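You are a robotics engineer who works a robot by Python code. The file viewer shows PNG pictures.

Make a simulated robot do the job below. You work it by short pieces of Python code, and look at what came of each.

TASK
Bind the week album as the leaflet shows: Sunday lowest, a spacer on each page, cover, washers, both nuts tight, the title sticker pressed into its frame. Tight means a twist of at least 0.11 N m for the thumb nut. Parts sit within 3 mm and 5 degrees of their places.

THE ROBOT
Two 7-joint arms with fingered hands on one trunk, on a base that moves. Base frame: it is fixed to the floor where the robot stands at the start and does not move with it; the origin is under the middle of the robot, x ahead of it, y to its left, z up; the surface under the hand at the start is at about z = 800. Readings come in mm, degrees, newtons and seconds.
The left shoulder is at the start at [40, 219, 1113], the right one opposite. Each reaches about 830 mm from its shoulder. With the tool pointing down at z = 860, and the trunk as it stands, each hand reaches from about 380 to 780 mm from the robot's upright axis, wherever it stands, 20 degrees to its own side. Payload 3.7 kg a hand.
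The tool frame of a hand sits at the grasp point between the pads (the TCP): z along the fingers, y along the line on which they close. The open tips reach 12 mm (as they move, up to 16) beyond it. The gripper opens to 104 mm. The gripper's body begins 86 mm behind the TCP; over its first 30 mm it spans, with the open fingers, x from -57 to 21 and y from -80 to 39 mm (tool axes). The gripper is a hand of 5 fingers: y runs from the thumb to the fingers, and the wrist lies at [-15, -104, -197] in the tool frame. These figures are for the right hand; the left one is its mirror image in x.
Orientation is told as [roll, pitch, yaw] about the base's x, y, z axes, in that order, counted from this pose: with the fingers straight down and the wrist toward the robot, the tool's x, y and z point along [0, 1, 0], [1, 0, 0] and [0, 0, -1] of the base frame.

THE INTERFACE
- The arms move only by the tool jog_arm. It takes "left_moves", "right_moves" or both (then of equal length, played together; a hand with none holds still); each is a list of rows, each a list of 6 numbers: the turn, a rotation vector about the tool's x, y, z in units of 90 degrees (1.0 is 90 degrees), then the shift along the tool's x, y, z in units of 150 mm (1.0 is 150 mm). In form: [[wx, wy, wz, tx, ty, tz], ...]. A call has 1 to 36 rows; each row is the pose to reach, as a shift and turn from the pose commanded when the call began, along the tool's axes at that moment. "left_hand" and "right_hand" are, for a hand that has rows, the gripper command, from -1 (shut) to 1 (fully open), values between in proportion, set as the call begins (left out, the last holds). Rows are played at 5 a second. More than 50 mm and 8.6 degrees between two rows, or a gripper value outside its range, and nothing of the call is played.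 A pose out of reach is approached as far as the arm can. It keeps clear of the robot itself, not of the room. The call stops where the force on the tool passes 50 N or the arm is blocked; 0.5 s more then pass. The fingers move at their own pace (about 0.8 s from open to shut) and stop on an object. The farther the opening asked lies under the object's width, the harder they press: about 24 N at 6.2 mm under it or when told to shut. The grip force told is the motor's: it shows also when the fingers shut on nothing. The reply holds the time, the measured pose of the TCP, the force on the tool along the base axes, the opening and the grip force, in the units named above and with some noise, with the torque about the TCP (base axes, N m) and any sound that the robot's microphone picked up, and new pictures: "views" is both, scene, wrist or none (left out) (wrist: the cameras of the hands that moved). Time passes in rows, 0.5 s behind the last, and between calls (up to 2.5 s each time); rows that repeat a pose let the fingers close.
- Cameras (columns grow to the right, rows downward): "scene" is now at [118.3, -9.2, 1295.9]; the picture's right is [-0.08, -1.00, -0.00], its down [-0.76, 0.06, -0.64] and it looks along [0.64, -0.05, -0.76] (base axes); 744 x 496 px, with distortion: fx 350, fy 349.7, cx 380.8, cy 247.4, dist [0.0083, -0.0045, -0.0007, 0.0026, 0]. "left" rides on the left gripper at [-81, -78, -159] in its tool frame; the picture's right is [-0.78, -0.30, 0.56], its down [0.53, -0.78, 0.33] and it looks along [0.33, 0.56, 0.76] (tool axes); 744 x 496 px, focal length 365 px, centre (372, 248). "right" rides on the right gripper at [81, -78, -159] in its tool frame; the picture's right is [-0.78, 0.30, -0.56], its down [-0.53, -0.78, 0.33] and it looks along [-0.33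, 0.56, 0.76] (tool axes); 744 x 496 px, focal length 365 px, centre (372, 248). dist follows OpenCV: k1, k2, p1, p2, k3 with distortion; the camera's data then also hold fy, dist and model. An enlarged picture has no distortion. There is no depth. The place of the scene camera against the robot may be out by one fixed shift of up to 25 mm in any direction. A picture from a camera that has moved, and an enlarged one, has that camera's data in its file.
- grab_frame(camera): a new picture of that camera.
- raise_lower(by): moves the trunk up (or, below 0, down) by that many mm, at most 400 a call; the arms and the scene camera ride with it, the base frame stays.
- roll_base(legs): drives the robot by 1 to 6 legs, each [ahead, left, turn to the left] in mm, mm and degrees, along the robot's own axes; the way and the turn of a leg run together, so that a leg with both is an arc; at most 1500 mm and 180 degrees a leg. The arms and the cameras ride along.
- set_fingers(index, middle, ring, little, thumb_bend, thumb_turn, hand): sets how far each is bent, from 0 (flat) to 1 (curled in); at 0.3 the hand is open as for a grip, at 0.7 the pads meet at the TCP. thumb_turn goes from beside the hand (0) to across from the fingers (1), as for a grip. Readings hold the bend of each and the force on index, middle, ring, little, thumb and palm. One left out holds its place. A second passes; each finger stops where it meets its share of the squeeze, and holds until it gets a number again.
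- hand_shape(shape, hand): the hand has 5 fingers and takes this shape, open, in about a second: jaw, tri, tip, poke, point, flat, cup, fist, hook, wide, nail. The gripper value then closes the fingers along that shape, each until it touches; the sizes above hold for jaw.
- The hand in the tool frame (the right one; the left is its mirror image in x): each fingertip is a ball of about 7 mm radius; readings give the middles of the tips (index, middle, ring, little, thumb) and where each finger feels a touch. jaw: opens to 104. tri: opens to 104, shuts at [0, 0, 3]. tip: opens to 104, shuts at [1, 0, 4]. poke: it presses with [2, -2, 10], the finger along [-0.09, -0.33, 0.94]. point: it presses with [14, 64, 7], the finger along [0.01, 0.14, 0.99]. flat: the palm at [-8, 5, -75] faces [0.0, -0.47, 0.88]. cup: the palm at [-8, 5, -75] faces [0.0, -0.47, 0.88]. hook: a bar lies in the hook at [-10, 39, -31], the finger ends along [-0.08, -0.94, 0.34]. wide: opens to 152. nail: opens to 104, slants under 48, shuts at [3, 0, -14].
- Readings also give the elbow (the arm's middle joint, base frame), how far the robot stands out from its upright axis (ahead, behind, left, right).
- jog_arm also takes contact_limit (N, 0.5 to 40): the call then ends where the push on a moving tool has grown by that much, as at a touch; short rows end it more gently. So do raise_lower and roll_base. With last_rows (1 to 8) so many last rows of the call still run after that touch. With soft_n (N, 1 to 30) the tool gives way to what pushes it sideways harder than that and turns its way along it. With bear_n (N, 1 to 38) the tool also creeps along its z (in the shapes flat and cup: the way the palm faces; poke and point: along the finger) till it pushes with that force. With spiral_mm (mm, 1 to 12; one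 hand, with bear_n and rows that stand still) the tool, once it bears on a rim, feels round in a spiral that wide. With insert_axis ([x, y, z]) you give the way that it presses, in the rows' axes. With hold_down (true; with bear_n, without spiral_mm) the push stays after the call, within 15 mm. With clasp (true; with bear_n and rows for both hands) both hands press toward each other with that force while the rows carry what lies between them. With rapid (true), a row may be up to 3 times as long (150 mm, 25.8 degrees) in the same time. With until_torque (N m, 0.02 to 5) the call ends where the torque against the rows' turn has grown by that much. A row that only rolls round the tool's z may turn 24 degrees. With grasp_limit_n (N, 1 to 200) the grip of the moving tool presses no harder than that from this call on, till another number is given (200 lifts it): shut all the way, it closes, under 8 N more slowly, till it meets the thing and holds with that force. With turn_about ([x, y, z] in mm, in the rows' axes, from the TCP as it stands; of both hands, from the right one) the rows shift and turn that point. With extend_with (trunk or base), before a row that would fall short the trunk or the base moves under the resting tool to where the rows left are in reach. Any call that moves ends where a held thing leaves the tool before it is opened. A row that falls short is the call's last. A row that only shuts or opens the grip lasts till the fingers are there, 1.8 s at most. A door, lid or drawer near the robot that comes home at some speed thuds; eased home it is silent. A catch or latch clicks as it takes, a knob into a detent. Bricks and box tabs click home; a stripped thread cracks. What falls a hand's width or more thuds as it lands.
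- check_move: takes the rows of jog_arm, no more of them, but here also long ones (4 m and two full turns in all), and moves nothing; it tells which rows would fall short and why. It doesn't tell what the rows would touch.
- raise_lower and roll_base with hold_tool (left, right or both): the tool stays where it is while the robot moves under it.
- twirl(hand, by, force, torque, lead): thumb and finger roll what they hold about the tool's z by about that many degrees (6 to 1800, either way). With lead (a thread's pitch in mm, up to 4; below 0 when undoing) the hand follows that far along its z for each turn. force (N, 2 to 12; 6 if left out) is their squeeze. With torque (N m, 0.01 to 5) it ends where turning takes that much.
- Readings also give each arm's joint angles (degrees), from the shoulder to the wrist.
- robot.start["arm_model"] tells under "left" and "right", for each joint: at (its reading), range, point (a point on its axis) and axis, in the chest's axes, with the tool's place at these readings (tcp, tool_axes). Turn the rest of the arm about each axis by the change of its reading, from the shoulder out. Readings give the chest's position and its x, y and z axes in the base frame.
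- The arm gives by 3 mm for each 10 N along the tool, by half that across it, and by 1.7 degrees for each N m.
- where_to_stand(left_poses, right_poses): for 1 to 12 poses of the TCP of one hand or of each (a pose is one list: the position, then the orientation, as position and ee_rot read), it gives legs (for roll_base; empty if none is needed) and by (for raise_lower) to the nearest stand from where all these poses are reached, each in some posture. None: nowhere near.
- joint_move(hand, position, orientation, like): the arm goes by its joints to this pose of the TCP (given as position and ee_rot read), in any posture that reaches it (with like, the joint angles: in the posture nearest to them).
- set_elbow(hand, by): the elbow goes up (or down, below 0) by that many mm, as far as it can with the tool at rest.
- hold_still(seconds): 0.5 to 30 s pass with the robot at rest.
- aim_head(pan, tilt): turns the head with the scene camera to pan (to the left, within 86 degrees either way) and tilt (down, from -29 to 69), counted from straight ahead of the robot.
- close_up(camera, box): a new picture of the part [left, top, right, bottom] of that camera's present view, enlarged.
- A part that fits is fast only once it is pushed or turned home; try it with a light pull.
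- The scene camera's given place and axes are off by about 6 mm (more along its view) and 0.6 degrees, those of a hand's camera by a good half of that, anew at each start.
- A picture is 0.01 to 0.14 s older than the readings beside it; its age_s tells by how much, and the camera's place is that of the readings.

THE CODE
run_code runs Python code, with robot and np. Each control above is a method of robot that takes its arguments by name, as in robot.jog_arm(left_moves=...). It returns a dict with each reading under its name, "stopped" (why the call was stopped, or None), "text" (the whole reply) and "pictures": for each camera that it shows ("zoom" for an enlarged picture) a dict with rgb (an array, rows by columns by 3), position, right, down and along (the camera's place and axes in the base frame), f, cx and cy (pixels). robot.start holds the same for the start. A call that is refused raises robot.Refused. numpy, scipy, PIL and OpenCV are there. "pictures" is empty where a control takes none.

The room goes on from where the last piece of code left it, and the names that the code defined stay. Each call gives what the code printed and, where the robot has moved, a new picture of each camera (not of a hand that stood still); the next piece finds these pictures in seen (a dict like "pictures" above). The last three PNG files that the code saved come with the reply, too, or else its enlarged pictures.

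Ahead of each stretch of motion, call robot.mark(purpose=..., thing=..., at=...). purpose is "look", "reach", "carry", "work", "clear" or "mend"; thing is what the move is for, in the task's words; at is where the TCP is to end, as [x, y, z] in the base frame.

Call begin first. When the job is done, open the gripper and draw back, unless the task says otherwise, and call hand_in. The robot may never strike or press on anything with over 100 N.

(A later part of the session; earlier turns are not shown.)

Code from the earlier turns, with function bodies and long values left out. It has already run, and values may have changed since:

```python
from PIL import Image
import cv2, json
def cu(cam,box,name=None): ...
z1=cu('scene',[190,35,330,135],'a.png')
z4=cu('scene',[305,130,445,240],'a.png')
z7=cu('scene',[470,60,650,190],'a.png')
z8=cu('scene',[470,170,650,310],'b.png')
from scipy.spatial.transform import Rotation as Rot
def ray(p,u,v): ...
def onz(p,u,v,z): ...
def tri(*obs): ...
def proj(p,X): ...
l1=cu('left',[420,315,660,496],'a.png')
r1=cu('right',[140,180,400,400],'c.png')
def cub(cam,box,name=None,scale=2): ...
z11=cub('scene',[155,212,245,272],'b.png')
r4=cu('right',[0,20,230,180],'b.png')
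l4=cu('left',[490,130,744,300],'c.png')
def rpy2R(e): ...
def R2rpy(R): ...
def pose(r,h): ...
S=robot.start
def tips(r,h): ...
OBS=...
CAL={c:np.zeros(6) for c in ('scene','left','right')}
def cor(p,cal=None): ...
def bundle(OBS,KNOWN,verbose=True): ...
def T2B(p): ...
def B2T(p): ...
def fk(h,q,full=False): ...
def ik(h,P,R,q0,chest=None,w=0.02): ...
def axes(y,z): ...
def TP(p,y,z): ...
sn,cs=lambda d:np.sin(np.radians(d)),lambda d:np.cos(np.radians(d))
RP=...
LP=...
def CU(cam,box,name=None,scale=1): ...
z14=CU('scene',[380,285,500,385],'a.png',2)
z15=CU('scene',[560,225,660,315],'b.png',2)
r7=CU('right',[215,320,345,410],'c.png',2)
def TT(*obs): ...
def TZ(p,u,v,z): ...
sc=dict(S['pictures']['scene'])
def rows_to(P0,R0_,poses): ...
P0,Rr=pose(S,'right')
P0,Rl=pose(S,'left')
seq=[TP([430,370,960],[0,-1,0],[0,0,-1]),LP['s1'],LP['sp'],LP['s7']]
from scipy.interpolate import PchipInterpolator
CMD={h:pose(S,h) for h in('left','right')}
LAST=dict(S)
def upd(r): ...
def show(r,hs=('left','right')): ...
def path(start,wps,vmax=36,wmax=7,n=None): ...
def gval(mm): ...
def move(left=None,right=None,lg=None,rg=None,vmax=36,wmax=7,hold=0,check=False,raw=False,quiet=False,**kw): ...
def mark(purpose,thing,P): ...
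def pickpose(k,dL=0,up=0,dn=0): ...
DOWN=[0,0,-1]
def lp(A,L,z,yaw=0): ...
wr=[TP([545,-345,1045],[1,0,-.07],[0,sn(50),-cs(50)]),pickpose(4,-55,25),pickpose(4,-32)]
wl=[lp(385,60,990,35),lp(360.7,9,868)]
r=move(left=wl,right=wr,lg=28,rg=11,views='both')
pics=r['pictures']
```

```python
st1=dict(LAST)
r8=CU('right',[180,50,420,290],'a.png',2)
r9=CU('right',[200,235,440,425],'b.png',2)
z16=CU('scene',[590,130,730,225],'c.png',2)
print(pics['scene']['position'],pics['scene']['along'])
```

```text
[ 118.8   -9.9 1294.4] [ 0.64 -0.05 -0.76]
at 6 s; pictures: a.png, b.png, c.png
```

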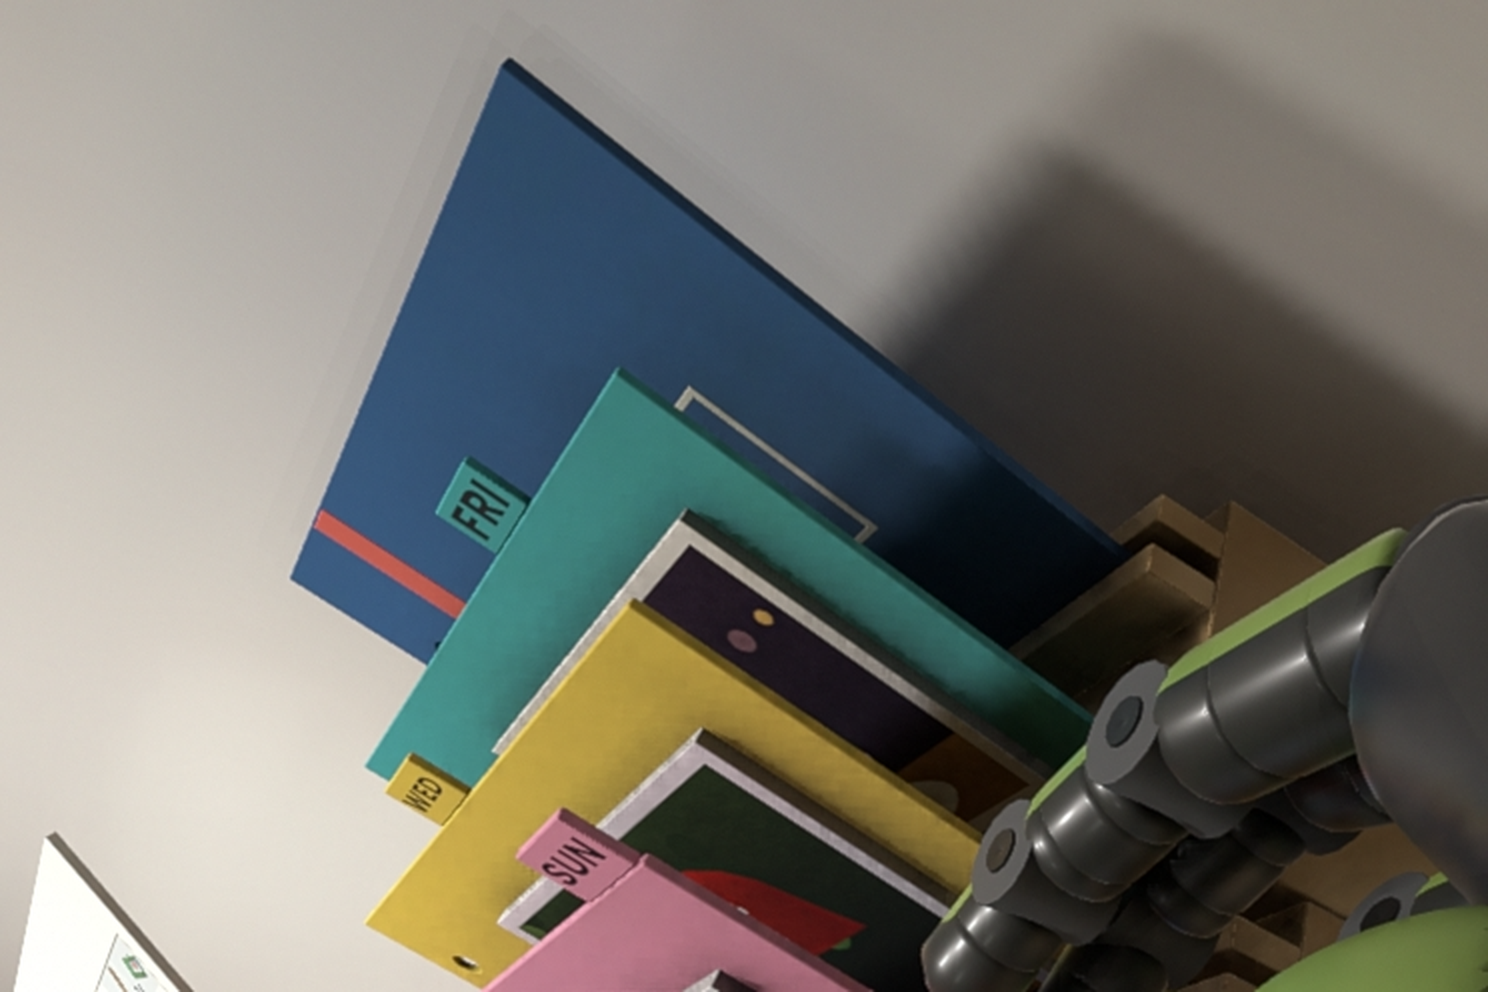

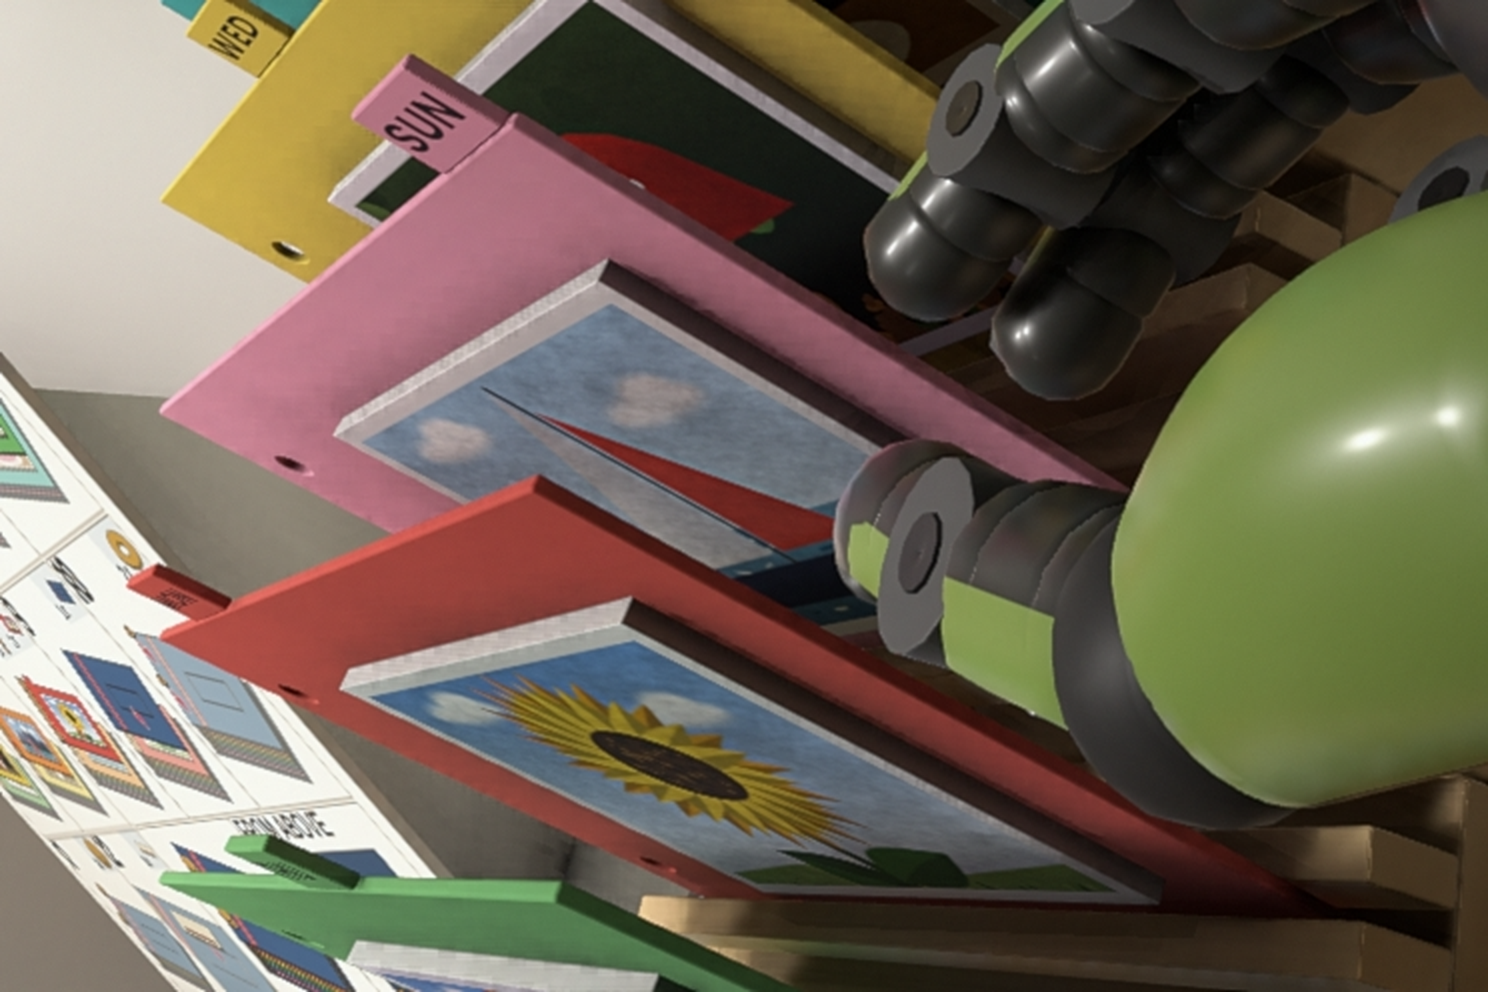

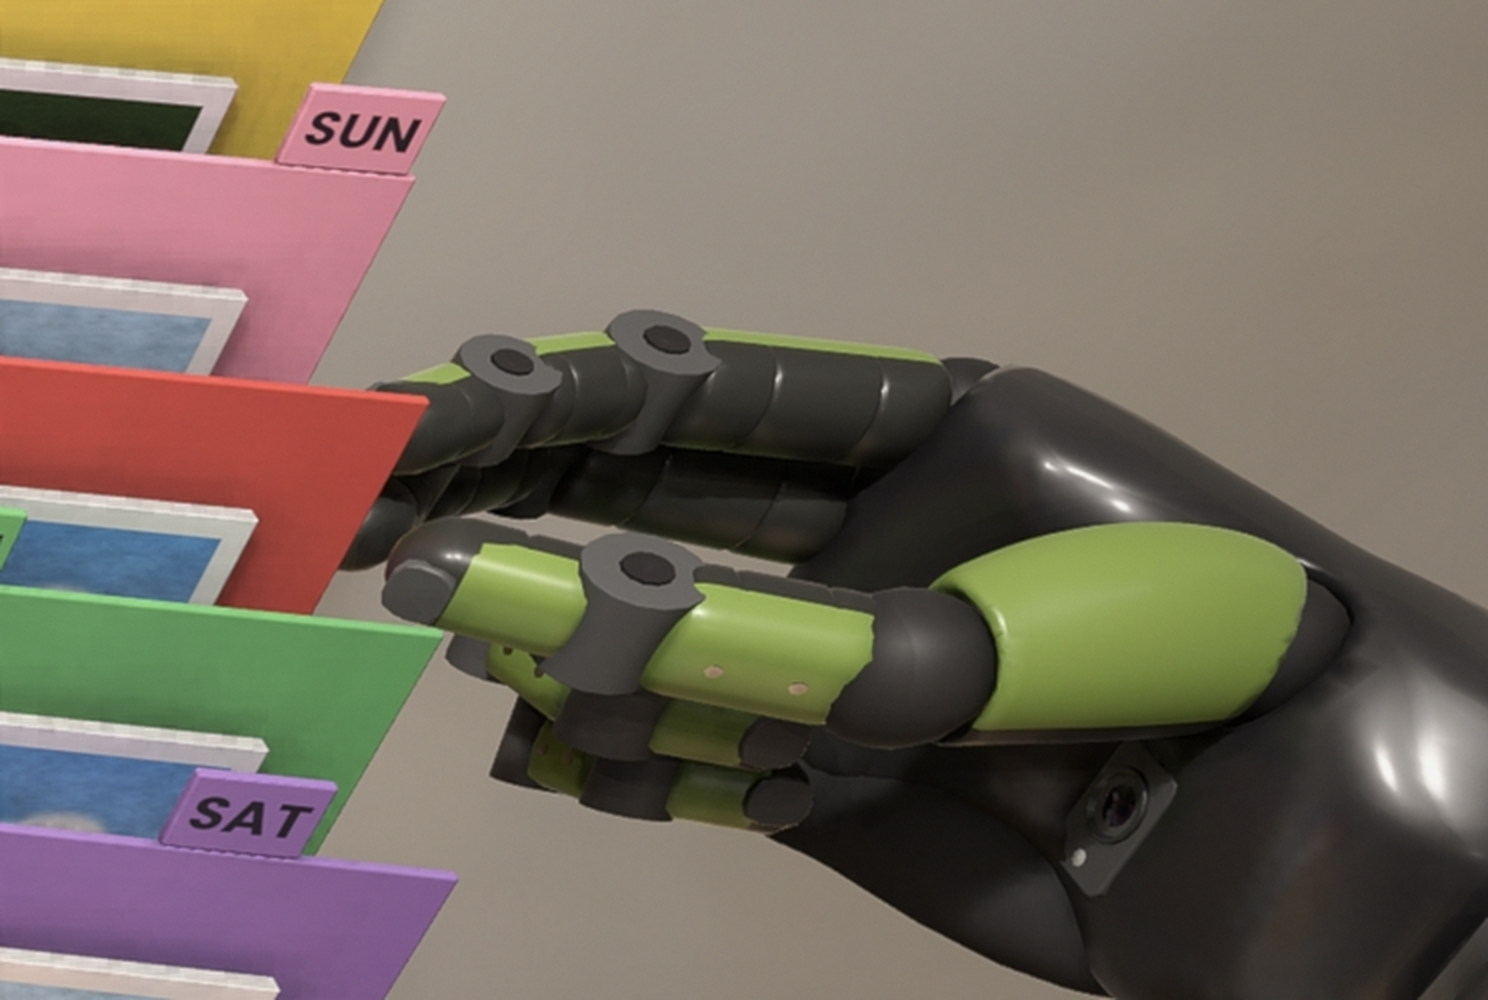

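```python
l6=CU('left',[325,215,535,395],'a.png',2)
l7=CU('left',[130,60,440,260],'b.png',2)
z17=CU('scene',[355,255,485,375],'c.png',2)
```

```text
at 6 s; pictures: a.png, b.png, c.png
```

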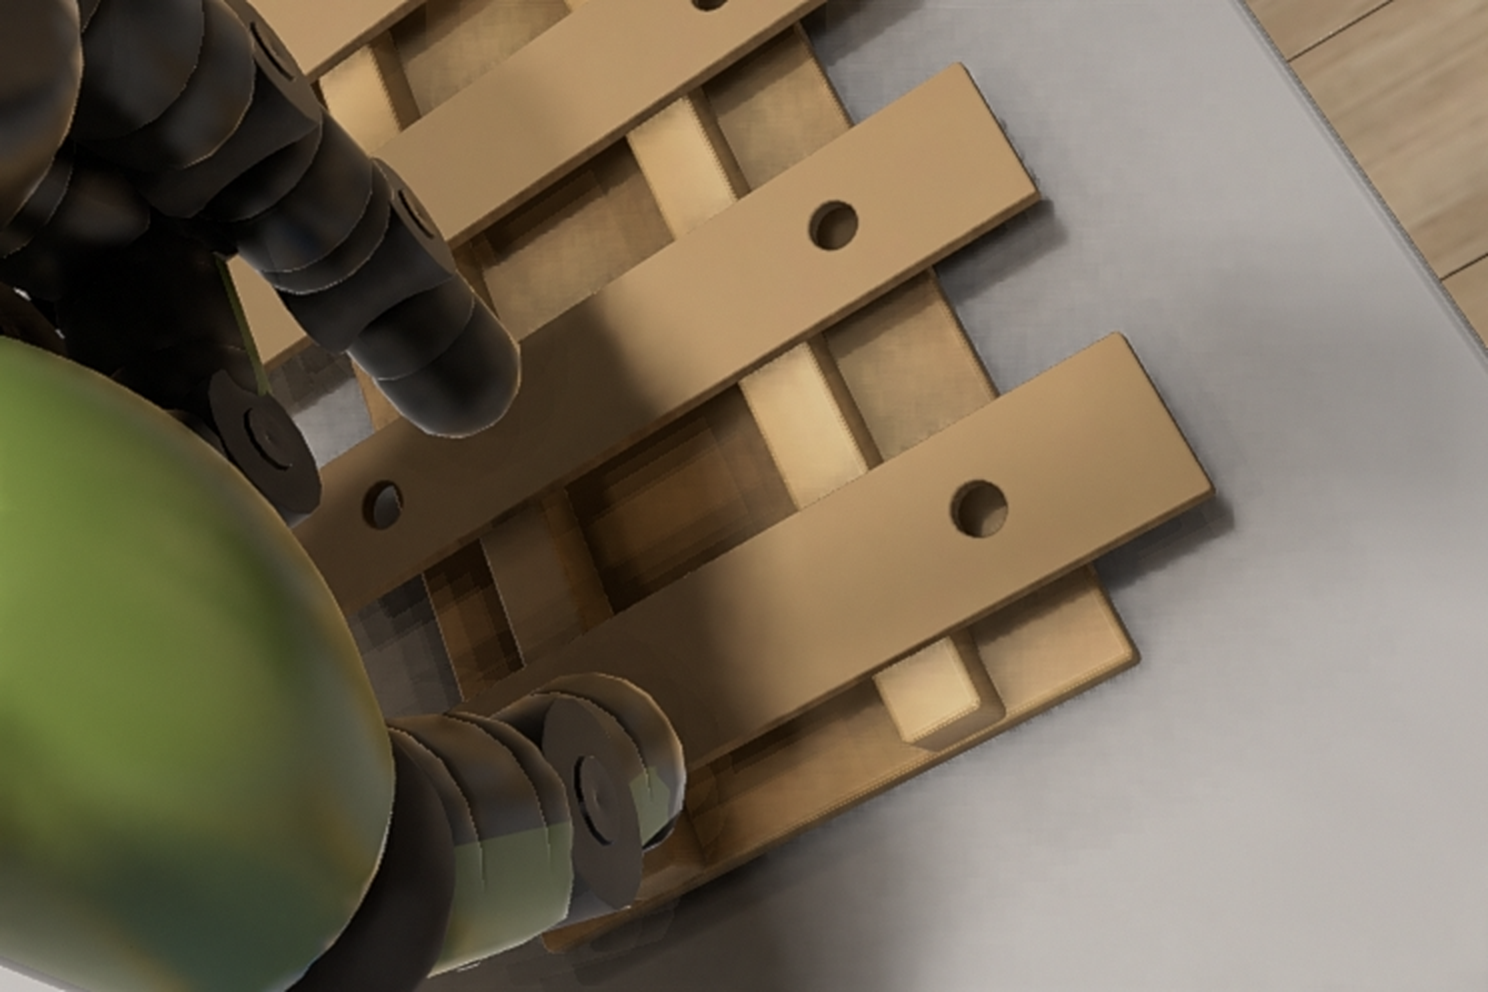

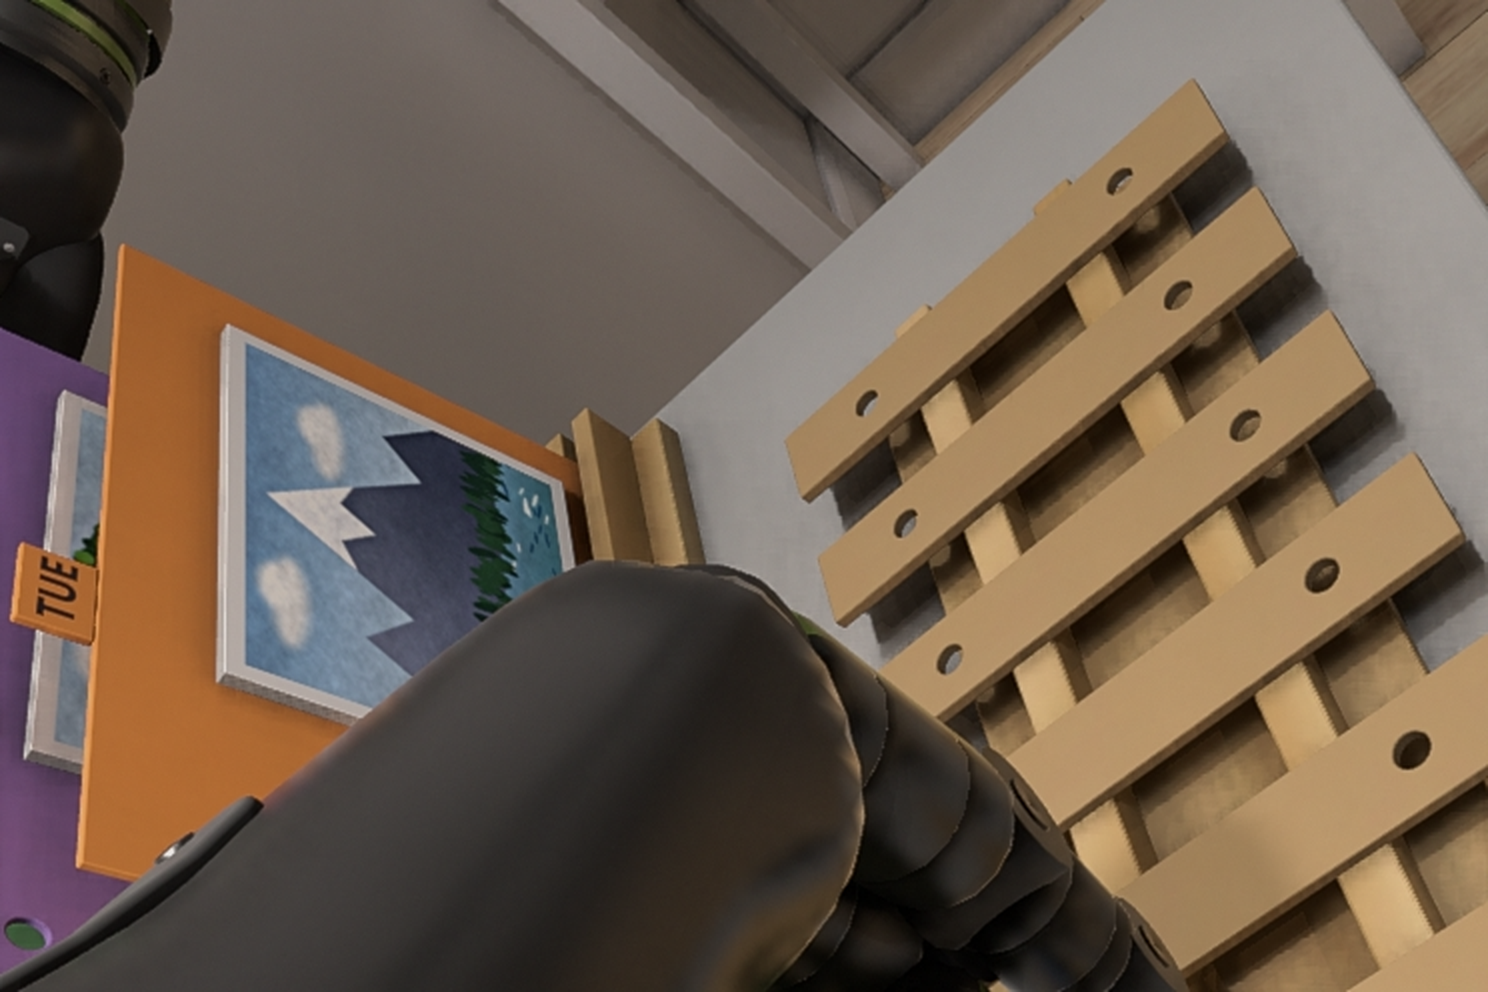

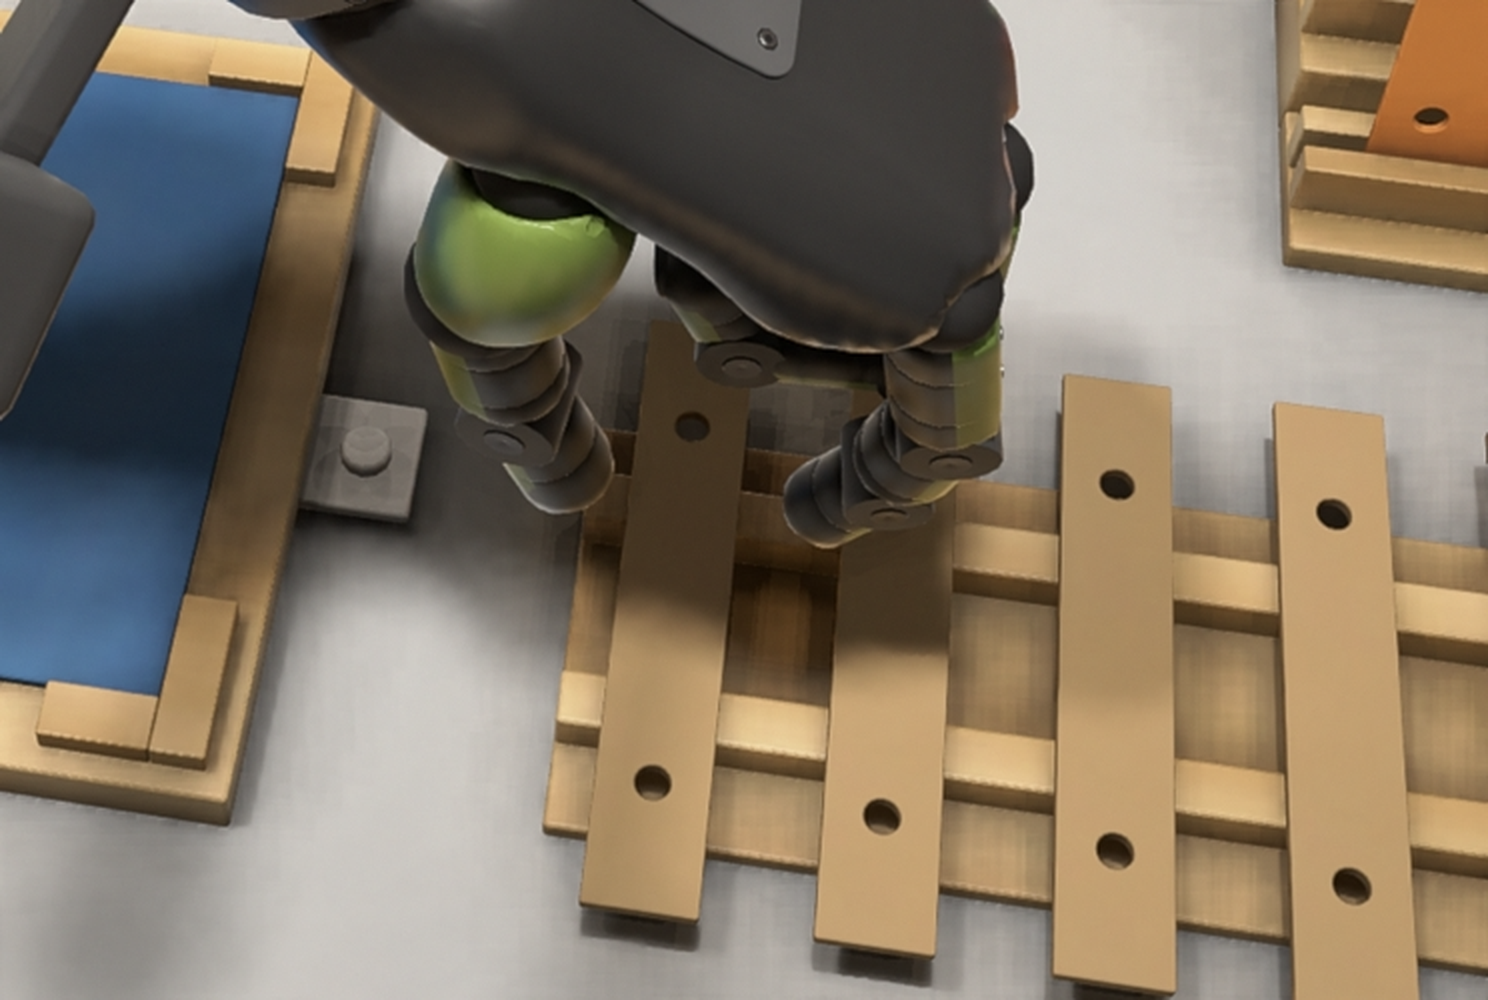

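```python
def add(n,*o): OBS.setdefault(n,[]).extend([(p,u/2,v/2) for p,u,v in o])
OBS['oTR']=[];OBS['rTR']=[(z7,636,418)];OBS['gTR']=[];OBS['pTR']=[(z8,627,157),(r1,554,318)]
OBS.pop('jNR')
add('oTR',(z15,999,151),(r7,1266,316),(l7,125,245))
add('oTL',(l7,80,866))
add('pHT',(l7,28,934))
add('ophTR',(z15,807,263),(r7,1032,285),(l7,229,324))
add('ophBR',(z15,555,656),(r7,685,445),(l7,562,483))
add('railf',(z15,751,740),(r7,817,652),(l7,588,408))
add('rTR',(z16,430,403),(r9,533,479))
add('gTR',(z16,444,638),(r9,556,883))
add('pTR',(z16,459,880))
add('kTR',(z16,415,181),(r9,509,117),(r8,643,856))
add('ktab',(z16,446,98),(r9,407,56),(r8,559,810))
add('kphTR',(z16,247,301),(r9,598,280))
add('rphTR',(z16,258,520),(r9,621,624))
add('yphTR',(z16,238,87),(r8,692,745))
add('yTR',(z7,626*2,259*2),(r8,631,601))
add('tTR',(z7,621*2,184*2),(r8,616,369))
add('cTR',(z7,646*2,68*2),(r8,505,61))
add('cTL',(r8,291,578));add('tTL',(r8,365,767));add('yTL',(r8,366,922),(r9,162,200));add('kTL',(r9,160,412))
add('yHT',(r9,289,251));add('kHT',(r9,293,466));add('gTL',(r9,160,878))
add('lfTR',(r8,48,836))
add('s1n',(l6,979,508),(z17,653,782),(z14,437,641))
add('s1f',(z17,692,426),(z14,484,216))
add('s2n',(l6,833,225),(z17,881,816),(z14,712,682))
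add('s2f',(l6,382,504),(z14,736,250))
add('s3n',(l7,1412,749),(z17,1115,851),(z14,991,723))
add('s3f',(z17,1116,484),(z14,993,286))
add('s4n',(l7,1322,574),(z17,1352,886),(z14,1275,766))
add('s5n',(l7,1245,425));add('s6n',(l7,1178,295));add('s7n',(l7,1119,181))
add('s5f',(l7,950,659));add('s6f',(l7,905,523));add('s7f',(l7,867,403))
add('s1NL',(l6,1213,486),(z14,350,787),(z17,580,903))
add('s1NR',(l6,1117,332),(z14,492,807),(z17,698,920))
KNOWN=[]
PT=bundle(OBS,KNOWN,False);print(CAL)
for n in PT: print(n,B2T(PT[n]),[round(float(np.linalg.norm(proj(cor(p),PT[n])-[u,v])),1) for p,u,v in OBS[n]])
tr=tips(st1,'right');tl=tips(st1,'left')
print('r9',proj(cor(r9),tr[[0,1,4]])*2,'z16',proj(cor(z16),tr[[0,1,4]])*2)
print('l6',proj(cor(l6),tl[[0,4]])*2,'z17',proj(cor(z17),tl[[0,4]])*2)
```

```text
{'scene': array([ 0.12, -1.68, -1.  , -0.55,  0.18,  0.08]), 'left': array([-6.98,  0.2 , -1.78, -0.06, -0.15, -0.12]), 'right': array([ 2.37, -1.11,  3.61, -0.63,  0.17,  0.08])}
pfb [426.51 257.02 816.82] [0.3, 0.3, 0.3]
pnb [356.38 257.04 817.08] [0.5, 0.4, 0.4]
pft [426.1  256.47 863.35] [0.0, 0.1]
pnt [356.38 256.93 863.1 ] [0.0, 0.1]
bFL [464.14 269.01 815.53] [0.0, 0.0]
bFR [462.87  98.52 818.39] [0.2, 0.2]
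bNR [330.5   99.02 818.98] [0.7, 0.6]
bNL [331.09 268.65 818.88] [0.1, 0.1]
jFR [477.6   83.23 814.33] [1.1, 0.4, 0.6]
screw [390.66  72.59 807.78] [0.8, 0.7, 0.3]
wn [359.78 403.22 827.9 ] [0.1, 0.2]
pegL [331.63 397.38 838.31] [0.2, 0.3]
pegR [336.89 351.54 838.5 ] [0.0, 0.1]
oTL [ 495.61 -113.77  924.28] [0.6, 0.3, 0.6]
oTR [ 494.92 -279.23  923.7 ] [0.1, 0.1, 0.2]
oHT [ 491.68 -123.84  902.83] [0.3, 0.3]
oHB [ 481.73 -123.92  832.92] [0.3, 0.3]
pTL [ 529.99 -114.37  937.85] [0.2, 0.3]
pTR [ 529.19 -279.27  938.23] [1.7, 1.5, 1.5]
pHT [ 525.99 -124.01  916.43] [0.6, 0.5, 0.1]
gTL [ 564.43 -114.34  951.3 ] [0.2, 1.3, 0.6]
gTR [ 564.78 -280.11  951.43] [3.2, 0.7]
gHT [ 559.32 -124.13  930.7 ] [0.1, 0.1]
rTR [ 598.52 -280.14  965.41] [1.2, 1.2, 0.2]
rHT [ 594.36 -124.22  944.19] [0.3, 0.3]
kHT [ 629.   -124.24  957.69] [0.3, 0.5, 0.5]
kTL [ 632.67 -114.63  979.73] [0.4, 0.8, 1.0]
yHT [ 663.23 -124.48  971.83] [0.8, 1.2, 0.2]
yTL [ 666.87 -114.63  993.41] [0.3, 0.4, 0.3, 0.3]
tHT [ 696.26 -124.17  986.62] [0.2, 0.2]
tTL [ 700.76 -114.73 1007.63] [0.5, 0.6, 0.2]
cHT [ 730.28 -124.32 1003.6 ] [0.5, 0.5]
cTL [ 737.55 -112.67 1039.62] [0.6, 0.8, 0.2]
s1f [397.66  12.12 820.44] [0.4, 0.2, 0.3, 0.3, 0.3]
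s1n [327.9   11.85 819.82] [0.1, 0.2, 0.4, 0.2, 0.3]
s2f [397.98 -26.88 820.35] [0.4, 0.3, 0.6, 0.4]
s3f [397.92 -65.95 820.4 ] [0.2, 0.0, 0.5, 0.6]
s4f [ 398.21 -105.02  820.27] [0.1, 0.2]
s5f [ 398.48 -144.06  820.06] [0.3, 0.2, 0.2]
s6f [ 398.64 -183.27  820.08] [0.3, 0.1, 0.2]
s7f [ 398.85 -222.48  819.82] [0.2, 0.2, 0.2]
s4n [ 328.08 -105.41  820.39] [0.2, 0.1, 0.2, 0.4, 0.3]
s5n [ 328.35 -144.52  820.05] [0.2, 0.2, 0.1]
s6n [ 328.44 -183.53  820.08] [0.2, 0.3, 0.1]
s7n [ 328.71 -222.6   820.18] [0.2, 0.1, 0.1]
lf1 [576.1  118.44 859.81] [0.8, 0.5, 0.4]
lf2 [558.24 118.29 828.4 ] [0.2, 0.2, 0.1]
lf3 [586.41  36.74 877.06] [0.4, 0.3, 0.4]
lf4 [552.64  36.63 817.37] [0.6, 0.7, 0.4]
lf5 [633.93  31.4  957.58] [0.2, 0.8, 0.3, 0.7]
lfTR [ 699.09   12.63 1066.95] [0.6, 2.6, 1.0]
ophTR [ 488.9  -263.65  905.37] [0.5, 0.3, 0.3]
ophBR [ 477.96 -263.42  829.96] [0.0, 0.1, 0.3]
railf [ 472.09 -291.45  823.78] [0.5, 0.4, 0.5]
kTR [ 632.48 -280.02  979.56] [2.2, 1.0, 0.8]
ktab [ 634.46 -278.75  991.24] [0.1, 0.3, 0.4]
kphTR [ 625.98 -264.35  960.62] [0.2, 0.2]
rphTR [ 591.75 -264.35  946.65] [1.5, 0.7]
yphTR [ 659.63 -264.25  974.96] [0.7, 0.7]
yTR [ 666.75 -280.14  993.31] [0.8, 0.5]
tTR [ 700.9  -280.03 1007.54] [0.0, 0.0]
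cTR [ 737.4  -283.48 1039.22] [0.7, 0.5]
s2n [327.96 -27.18 820.11] [0.1, 0.5, 0.4]
s3n [327.98 -66.27 820.37] [0.3, 0.2, 0.4]
s1NL [305.16  21.49 819.39] [0.0, 0.3, 0.3]
s1NR [305.68   1.7  818.9 ] [0.3, 0.3, 0.4]
r9 [[ 945.58  278.56]
 [1070.7   363.69]
 [ 938.64  559.25]] z16 [[409.71 450.81]
 [355.98 549.12]
 [448.71 598.64]]
l6 [[470.24 357.23]
 [611.73 725.4 ]] z17 [[834.72 516.42]
 [580.   482.56]]
at 6 s; pictures: none, as the robot has not moved
```

```python
def overlay(p,balls=(),pts=(),lines=(),name=None,scale=2,crop=None):
    im=cv2.resize(p['rgb'],None,fx=scale,fy=scale,interpolation=cv2.INTER_CUBIC).copy();q=cor(p)
    def px(X): return (proj(q,X)+0.0)*scale
    for X,rad in balls:
        d=X-q['position'];D=np.linalg.norm(d);d=d/D;a=np.cross(d,[0,0,1.]);a/=np.linalg.norm(a);b=np.cross(d,a)
        th=np.linspace(0,2*np.pi,40)[:,None]
        cv2.polylines(im,[np.round(px(X+rad*(np.cos(th)*a+np.sin(th)*b))*8).astype(np.int32)],True,(0,255,255),1,cv2.LINE_AA,3)
    for X in pts:
        u,v=px(X);cv2.drawMarker(im,(int(round(u)),int(round(v))),(255,0,255),cv2.MARKER_CROSS,12,1)
    for Ls in lines:
        cv2.polylines(im,[np.round(px(np.array(Ls))*8).astype(np.int32)],False,(0,255,0),1,cv2.LINE_AA,3)
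    if crop: im=im[crop[1]:crop[3],crop[0]:crop[2]]
    if name: Image.fromarray(im).save(name)
    return im
a=overlay(r9,[(tr[0],7),(tr[1],7),(tr[4],8)],crop=(780,150,1280,700))
b=overlay(l6,[(tl[0],7),(tl[4],8)],crop=(300,280,800,830))
c=overlay(z17,[(tl[0],7),(tl[4],8)],crop=(450,200,950,750))
d=overlay(z16,[(tr[0],7),(tr[1],7),(tr[4],8)],crop=(250,250,750,800))
Image.fromarray(np.vstack([np.hstack([a,b]),np.hstack([c,d])])).save('a.png')
```

```text
at 6 s; pictures: a.png
```

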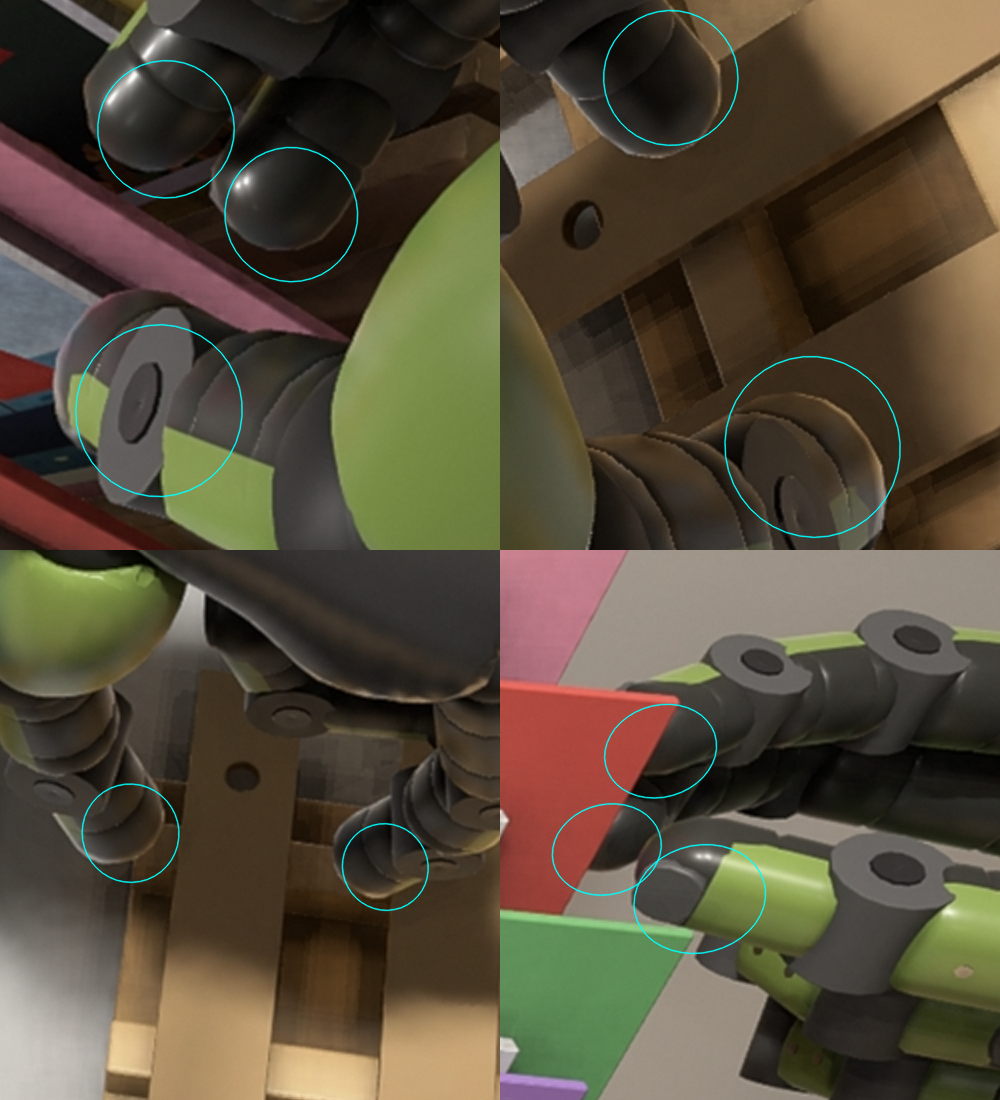

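```python
def camtool(p,r,h):
    P,R=pose(r,h);M=np.array([p['right'],p['down'],p['along']]).T
    return R.T@(p['position']-P),(R.T@M).T.ravel().round(4)
np.set_printoptions(precision=3)
for h,a,b in(('right',r1,r9),('left',l1,l6)):
    print(h,camtool(a,S,h));print(h,camtool(b,st1,h))
    for r in (S,st1):
        p,R=fk(h,r[h+'_joint angles']);cR=np.array(r['chest axes']).T
        print('  fk-reported',B2T(np.array(r['chest position'])+cR@p-pose(r,h)[0]),np.degrees(Rot.from_matrix(cR@R@pose(r,h)[1].T).as_rotvec()))
print(st1['robot x, y, heading'],st1['chest axes'],st1['head pan, tilt'])
for p in(z1,z16): print(p['position'],p['right'],p['along'])
np.set_printoptions(precision=2)
```

```text
right (array([  82.64 ,  -80.144, -160.456]), array([-0.775,  0.297, -0.558, -0.536, -0.777,  0.331, -0.335,  0.556,  0.761]))
right (array([  84.856,  -79.056, -157.629]), array([-0.774,  0.298, -0.559, -0.537, -0.777,  0.329, -0.336,  0.555,  0.761]))
  fk-reported [-2.415  1.037  2.181] [-0.061 -0.011 -0.04 ]
  fk-reported [-1.99   1.169  2.864] [-0.168 -0.124  0.153]
left (array([ -80.2  ,  -78.351, -157.627]), array([-0.776, -0.295,  0.558,  0.535, -0.776,  0.334,  0.335,  0.557,  0.76 ]))
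left (array([ -80.977,  -81.841, -158.733]), array([-0.775, -0.297,  0.558,  0.537, -0.775,  0.333,  0.334,  0.558,  0.76 ]))
  fk-reported [-2.172  0.688  0.852] [ 0.013 -0.221 -0.021]
  fk-reported [-1.482  2.428  1.698] [-0.193 -0.116 -0.136]
[2.8, -2.2, -0.0] [[1.0, 0.0, -0.0015], [0.0, 1.0, 0.0019], [0.0015, -0.0019, 1.0]] [-4.4, 49.8]
[ 118.3   -9.2 1295.9] [-0.077 -0.997 -0.001] [ 0.642 -0.049 -0.765]
[ 118.8   -9.9 1294.4] [-0.077 -0.997 -0.002] [ 0.642 -0.048 -0.765]
at 6 s; pictures: none, as the robot has not moved
```

```python
MOUNT={'right':(np.array([81,-78,-159.]),np.array([[-0.7745,0.2975,-0.5585],[-0.5365,-0.777,0.330],[-0.3355,0.5555,0.761]]).T),
       'left':(np.array([-81,-78,-159.]),np.array([[-0.7755,-0.296,0.558],[0.536,-0.7755,0.3335],[0.3345,0.5575,0.76]]).T)}
def orth(M):
    U,_,Vt=np.linalg.svd(M);return U@Vt
def toolfromcam(p,h=None):
    h=h or p['cam'];M=orth(np.array([p['right'],p['down'],p['along']]).T)
    R=M@orth(MOUNT[h][1]).T
    return np.array(p['position'])-R@MOUNT[h][0],R
FT={'right':[(0,(r9,930,255),(z16,420,428)),(1,(r9,1062,332),(z16,368,525)),(4,(r9,912,522),(z16,443,570))],
    'left':[(0,(l6,455,372),(z17,823,507)),(4,(l6,605,757),(z17,568,467))]}
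for h in FT:
    for i,a,b in FT[h]:
        X,e=TT((a[0],a[1]/2,a[2]/2),(b[0],b[1]/2,b[2]/2))
        P,R=toolfromcam(a[0])
        print(h,i,X,e,'vs reported',X-B2T(tips(st1,h)[i]),'vs cam-tool (tool axes)',R.T@(T2B(X)-P)-st1[h+'_fingertips'][i])
for k in range(3):
    g=robot.grab_frame(camera='right');print(g['pictures']['right']['position'],g.get('right_position'),g.get('clock'))
```

```text
right 0 [ 628.49 -300.08  939.44] [0.25 0.25] vs reported [ 1.61 -0.45  2.81] vs cam-tool (tool axes) [-0.78  2.34 -1.83]
right 1 [ 626.48 -300.63  922.41] [0.19 0.19] vs reported [ 2.51 -1.09  2.64] vs cam-tool (tool axes) [-0.83  3.25 -2.46]
right 4 [ 602.   -299.08  933.95] [0.03 0.03] vs reported [2.93 1.5  2.89] vs cam-tool (tool axes) [-0.5   3.64  0.14]
left 0 [359.1  -10.09 867.25] [0.45 0.45] vs reported [0.63 2.11 2.36] vs cam-tool (tool axes) [ 0.72  1.65 -2.62]
left 4 [358.77  32.37 867.5 ] [0.35 0.35] vs reported [1.79 2.38 0.69] vs cam-tool (tool axes) [ 1.82  1.39 -0.94]
[ 422.1 -577.3 1024. ] None None
[ 422.1 -577.3 1024. ] None None
[ 422.1 -577.3 1024. ] None None
at 6 s; pictures: none, as the robot has not moved
```

```python
for h in CMD: CMD[h]=pose(LAST,h)
OFF={'right':np.array([2.3,0,2.8]),'left':np.array([1.2,2.2,1.5])}
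def V(h,PR): return (PR[0]-T2B(OFF[h]),PR[1])
def pickpose(k,dL=0,up=0,dn=0):
    return TP([488.2+34.23*k+up*sn(8.1)+dn*cs(8.1),-275.3+dL,866.8+13.95*k+up*cs(8.1)-dn*sn(8.1)],[cs(8.1),0,-sn(8.1)],[0,1,0])
wr=[V('right',pickpose(4,-19,0,.5)),V('right',pickpose(4,0,0,.5))]
wl=[V('left',lp(362.8,12.2,845)),V('left',lp(362.8,12.2,821.9))]
mark('reach','Sunday page and first spacer',wr[-1][0])
r=move(left=wl,right=wr,lg=24.9,vmax=12,contact_limit=3,views='both')
print(r['text'][:200])
r10=CU('right',[260,230,440,390],'a.png',2)
l8=CU('left',[320,240,560,420],'b.png',2)
z18=CU('scene',[355,265,485,375],'c.png',2)
```

```text
t 8.8 stopped None chest [2.3, -1.2, 1112.1]
left T [365.16  11.1  821.  ] err [3.56 1.1  0.6 ] [-0.2 -0.5 -0.3] F [-0.1  -0.44  0.6 ] M [ 0.01  0.   -0.03] gap 24.6 gf 0.0 [0.0, 0.0, 0.1, 0.0, 0.1, 0.1]
   q [63.6, 19.2, -76.3, 102.2, 82.9, -65.4, -28.3] elb [235. 372. 979.] tips [[0.3, 20.7, 3.9], [8.8, -3.5, -47.2], [24.9, -7.7, -55.0], [35.8, -7.6, -61.9], [0.6, -21.3, 3.2]]
right T [ 627.4  -278.02  917.9 ] err [ 4.08 -2.72 -1.83] [ 0.   0.2 -0.1] F [-0.57 -1.89  1.1 ] M [-0.01 -0.04  0.01] gap 10.5 gf 0.0 [0.0, 0.5, 0.0, 0.0, 0.0, 0.0]
   q [21.3, 39.7, 18.0, 63.2, -71.1, 71.0, -162.7] elb [ 242. -379.  896.] tips [[9.2, 12.4, 3.5], [-9.8, 12.3, 4.2], [-24.2, -8.0, -55.0], [-36.4, -7.8, -61.9], [-0.1, -14.4, 2.6]]
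  >> right_touch: [-, [-7.7, 26.3, 2.9], -, -, -]
clock: 8.8
left_position: [357.4, -75.7, 821.0]
left_ee_rot: [0.5, -0.2, -104.0]
left_force: [-0.2, -0.4, 0.6]
left_moment: [0.01, 0.0, -0.03]
left_finger_gap: 24.6
left_gripper_force: 0.0
left_shape:
at 9 s; pictures: scene, right, left, a.png, b.png, c.png
```

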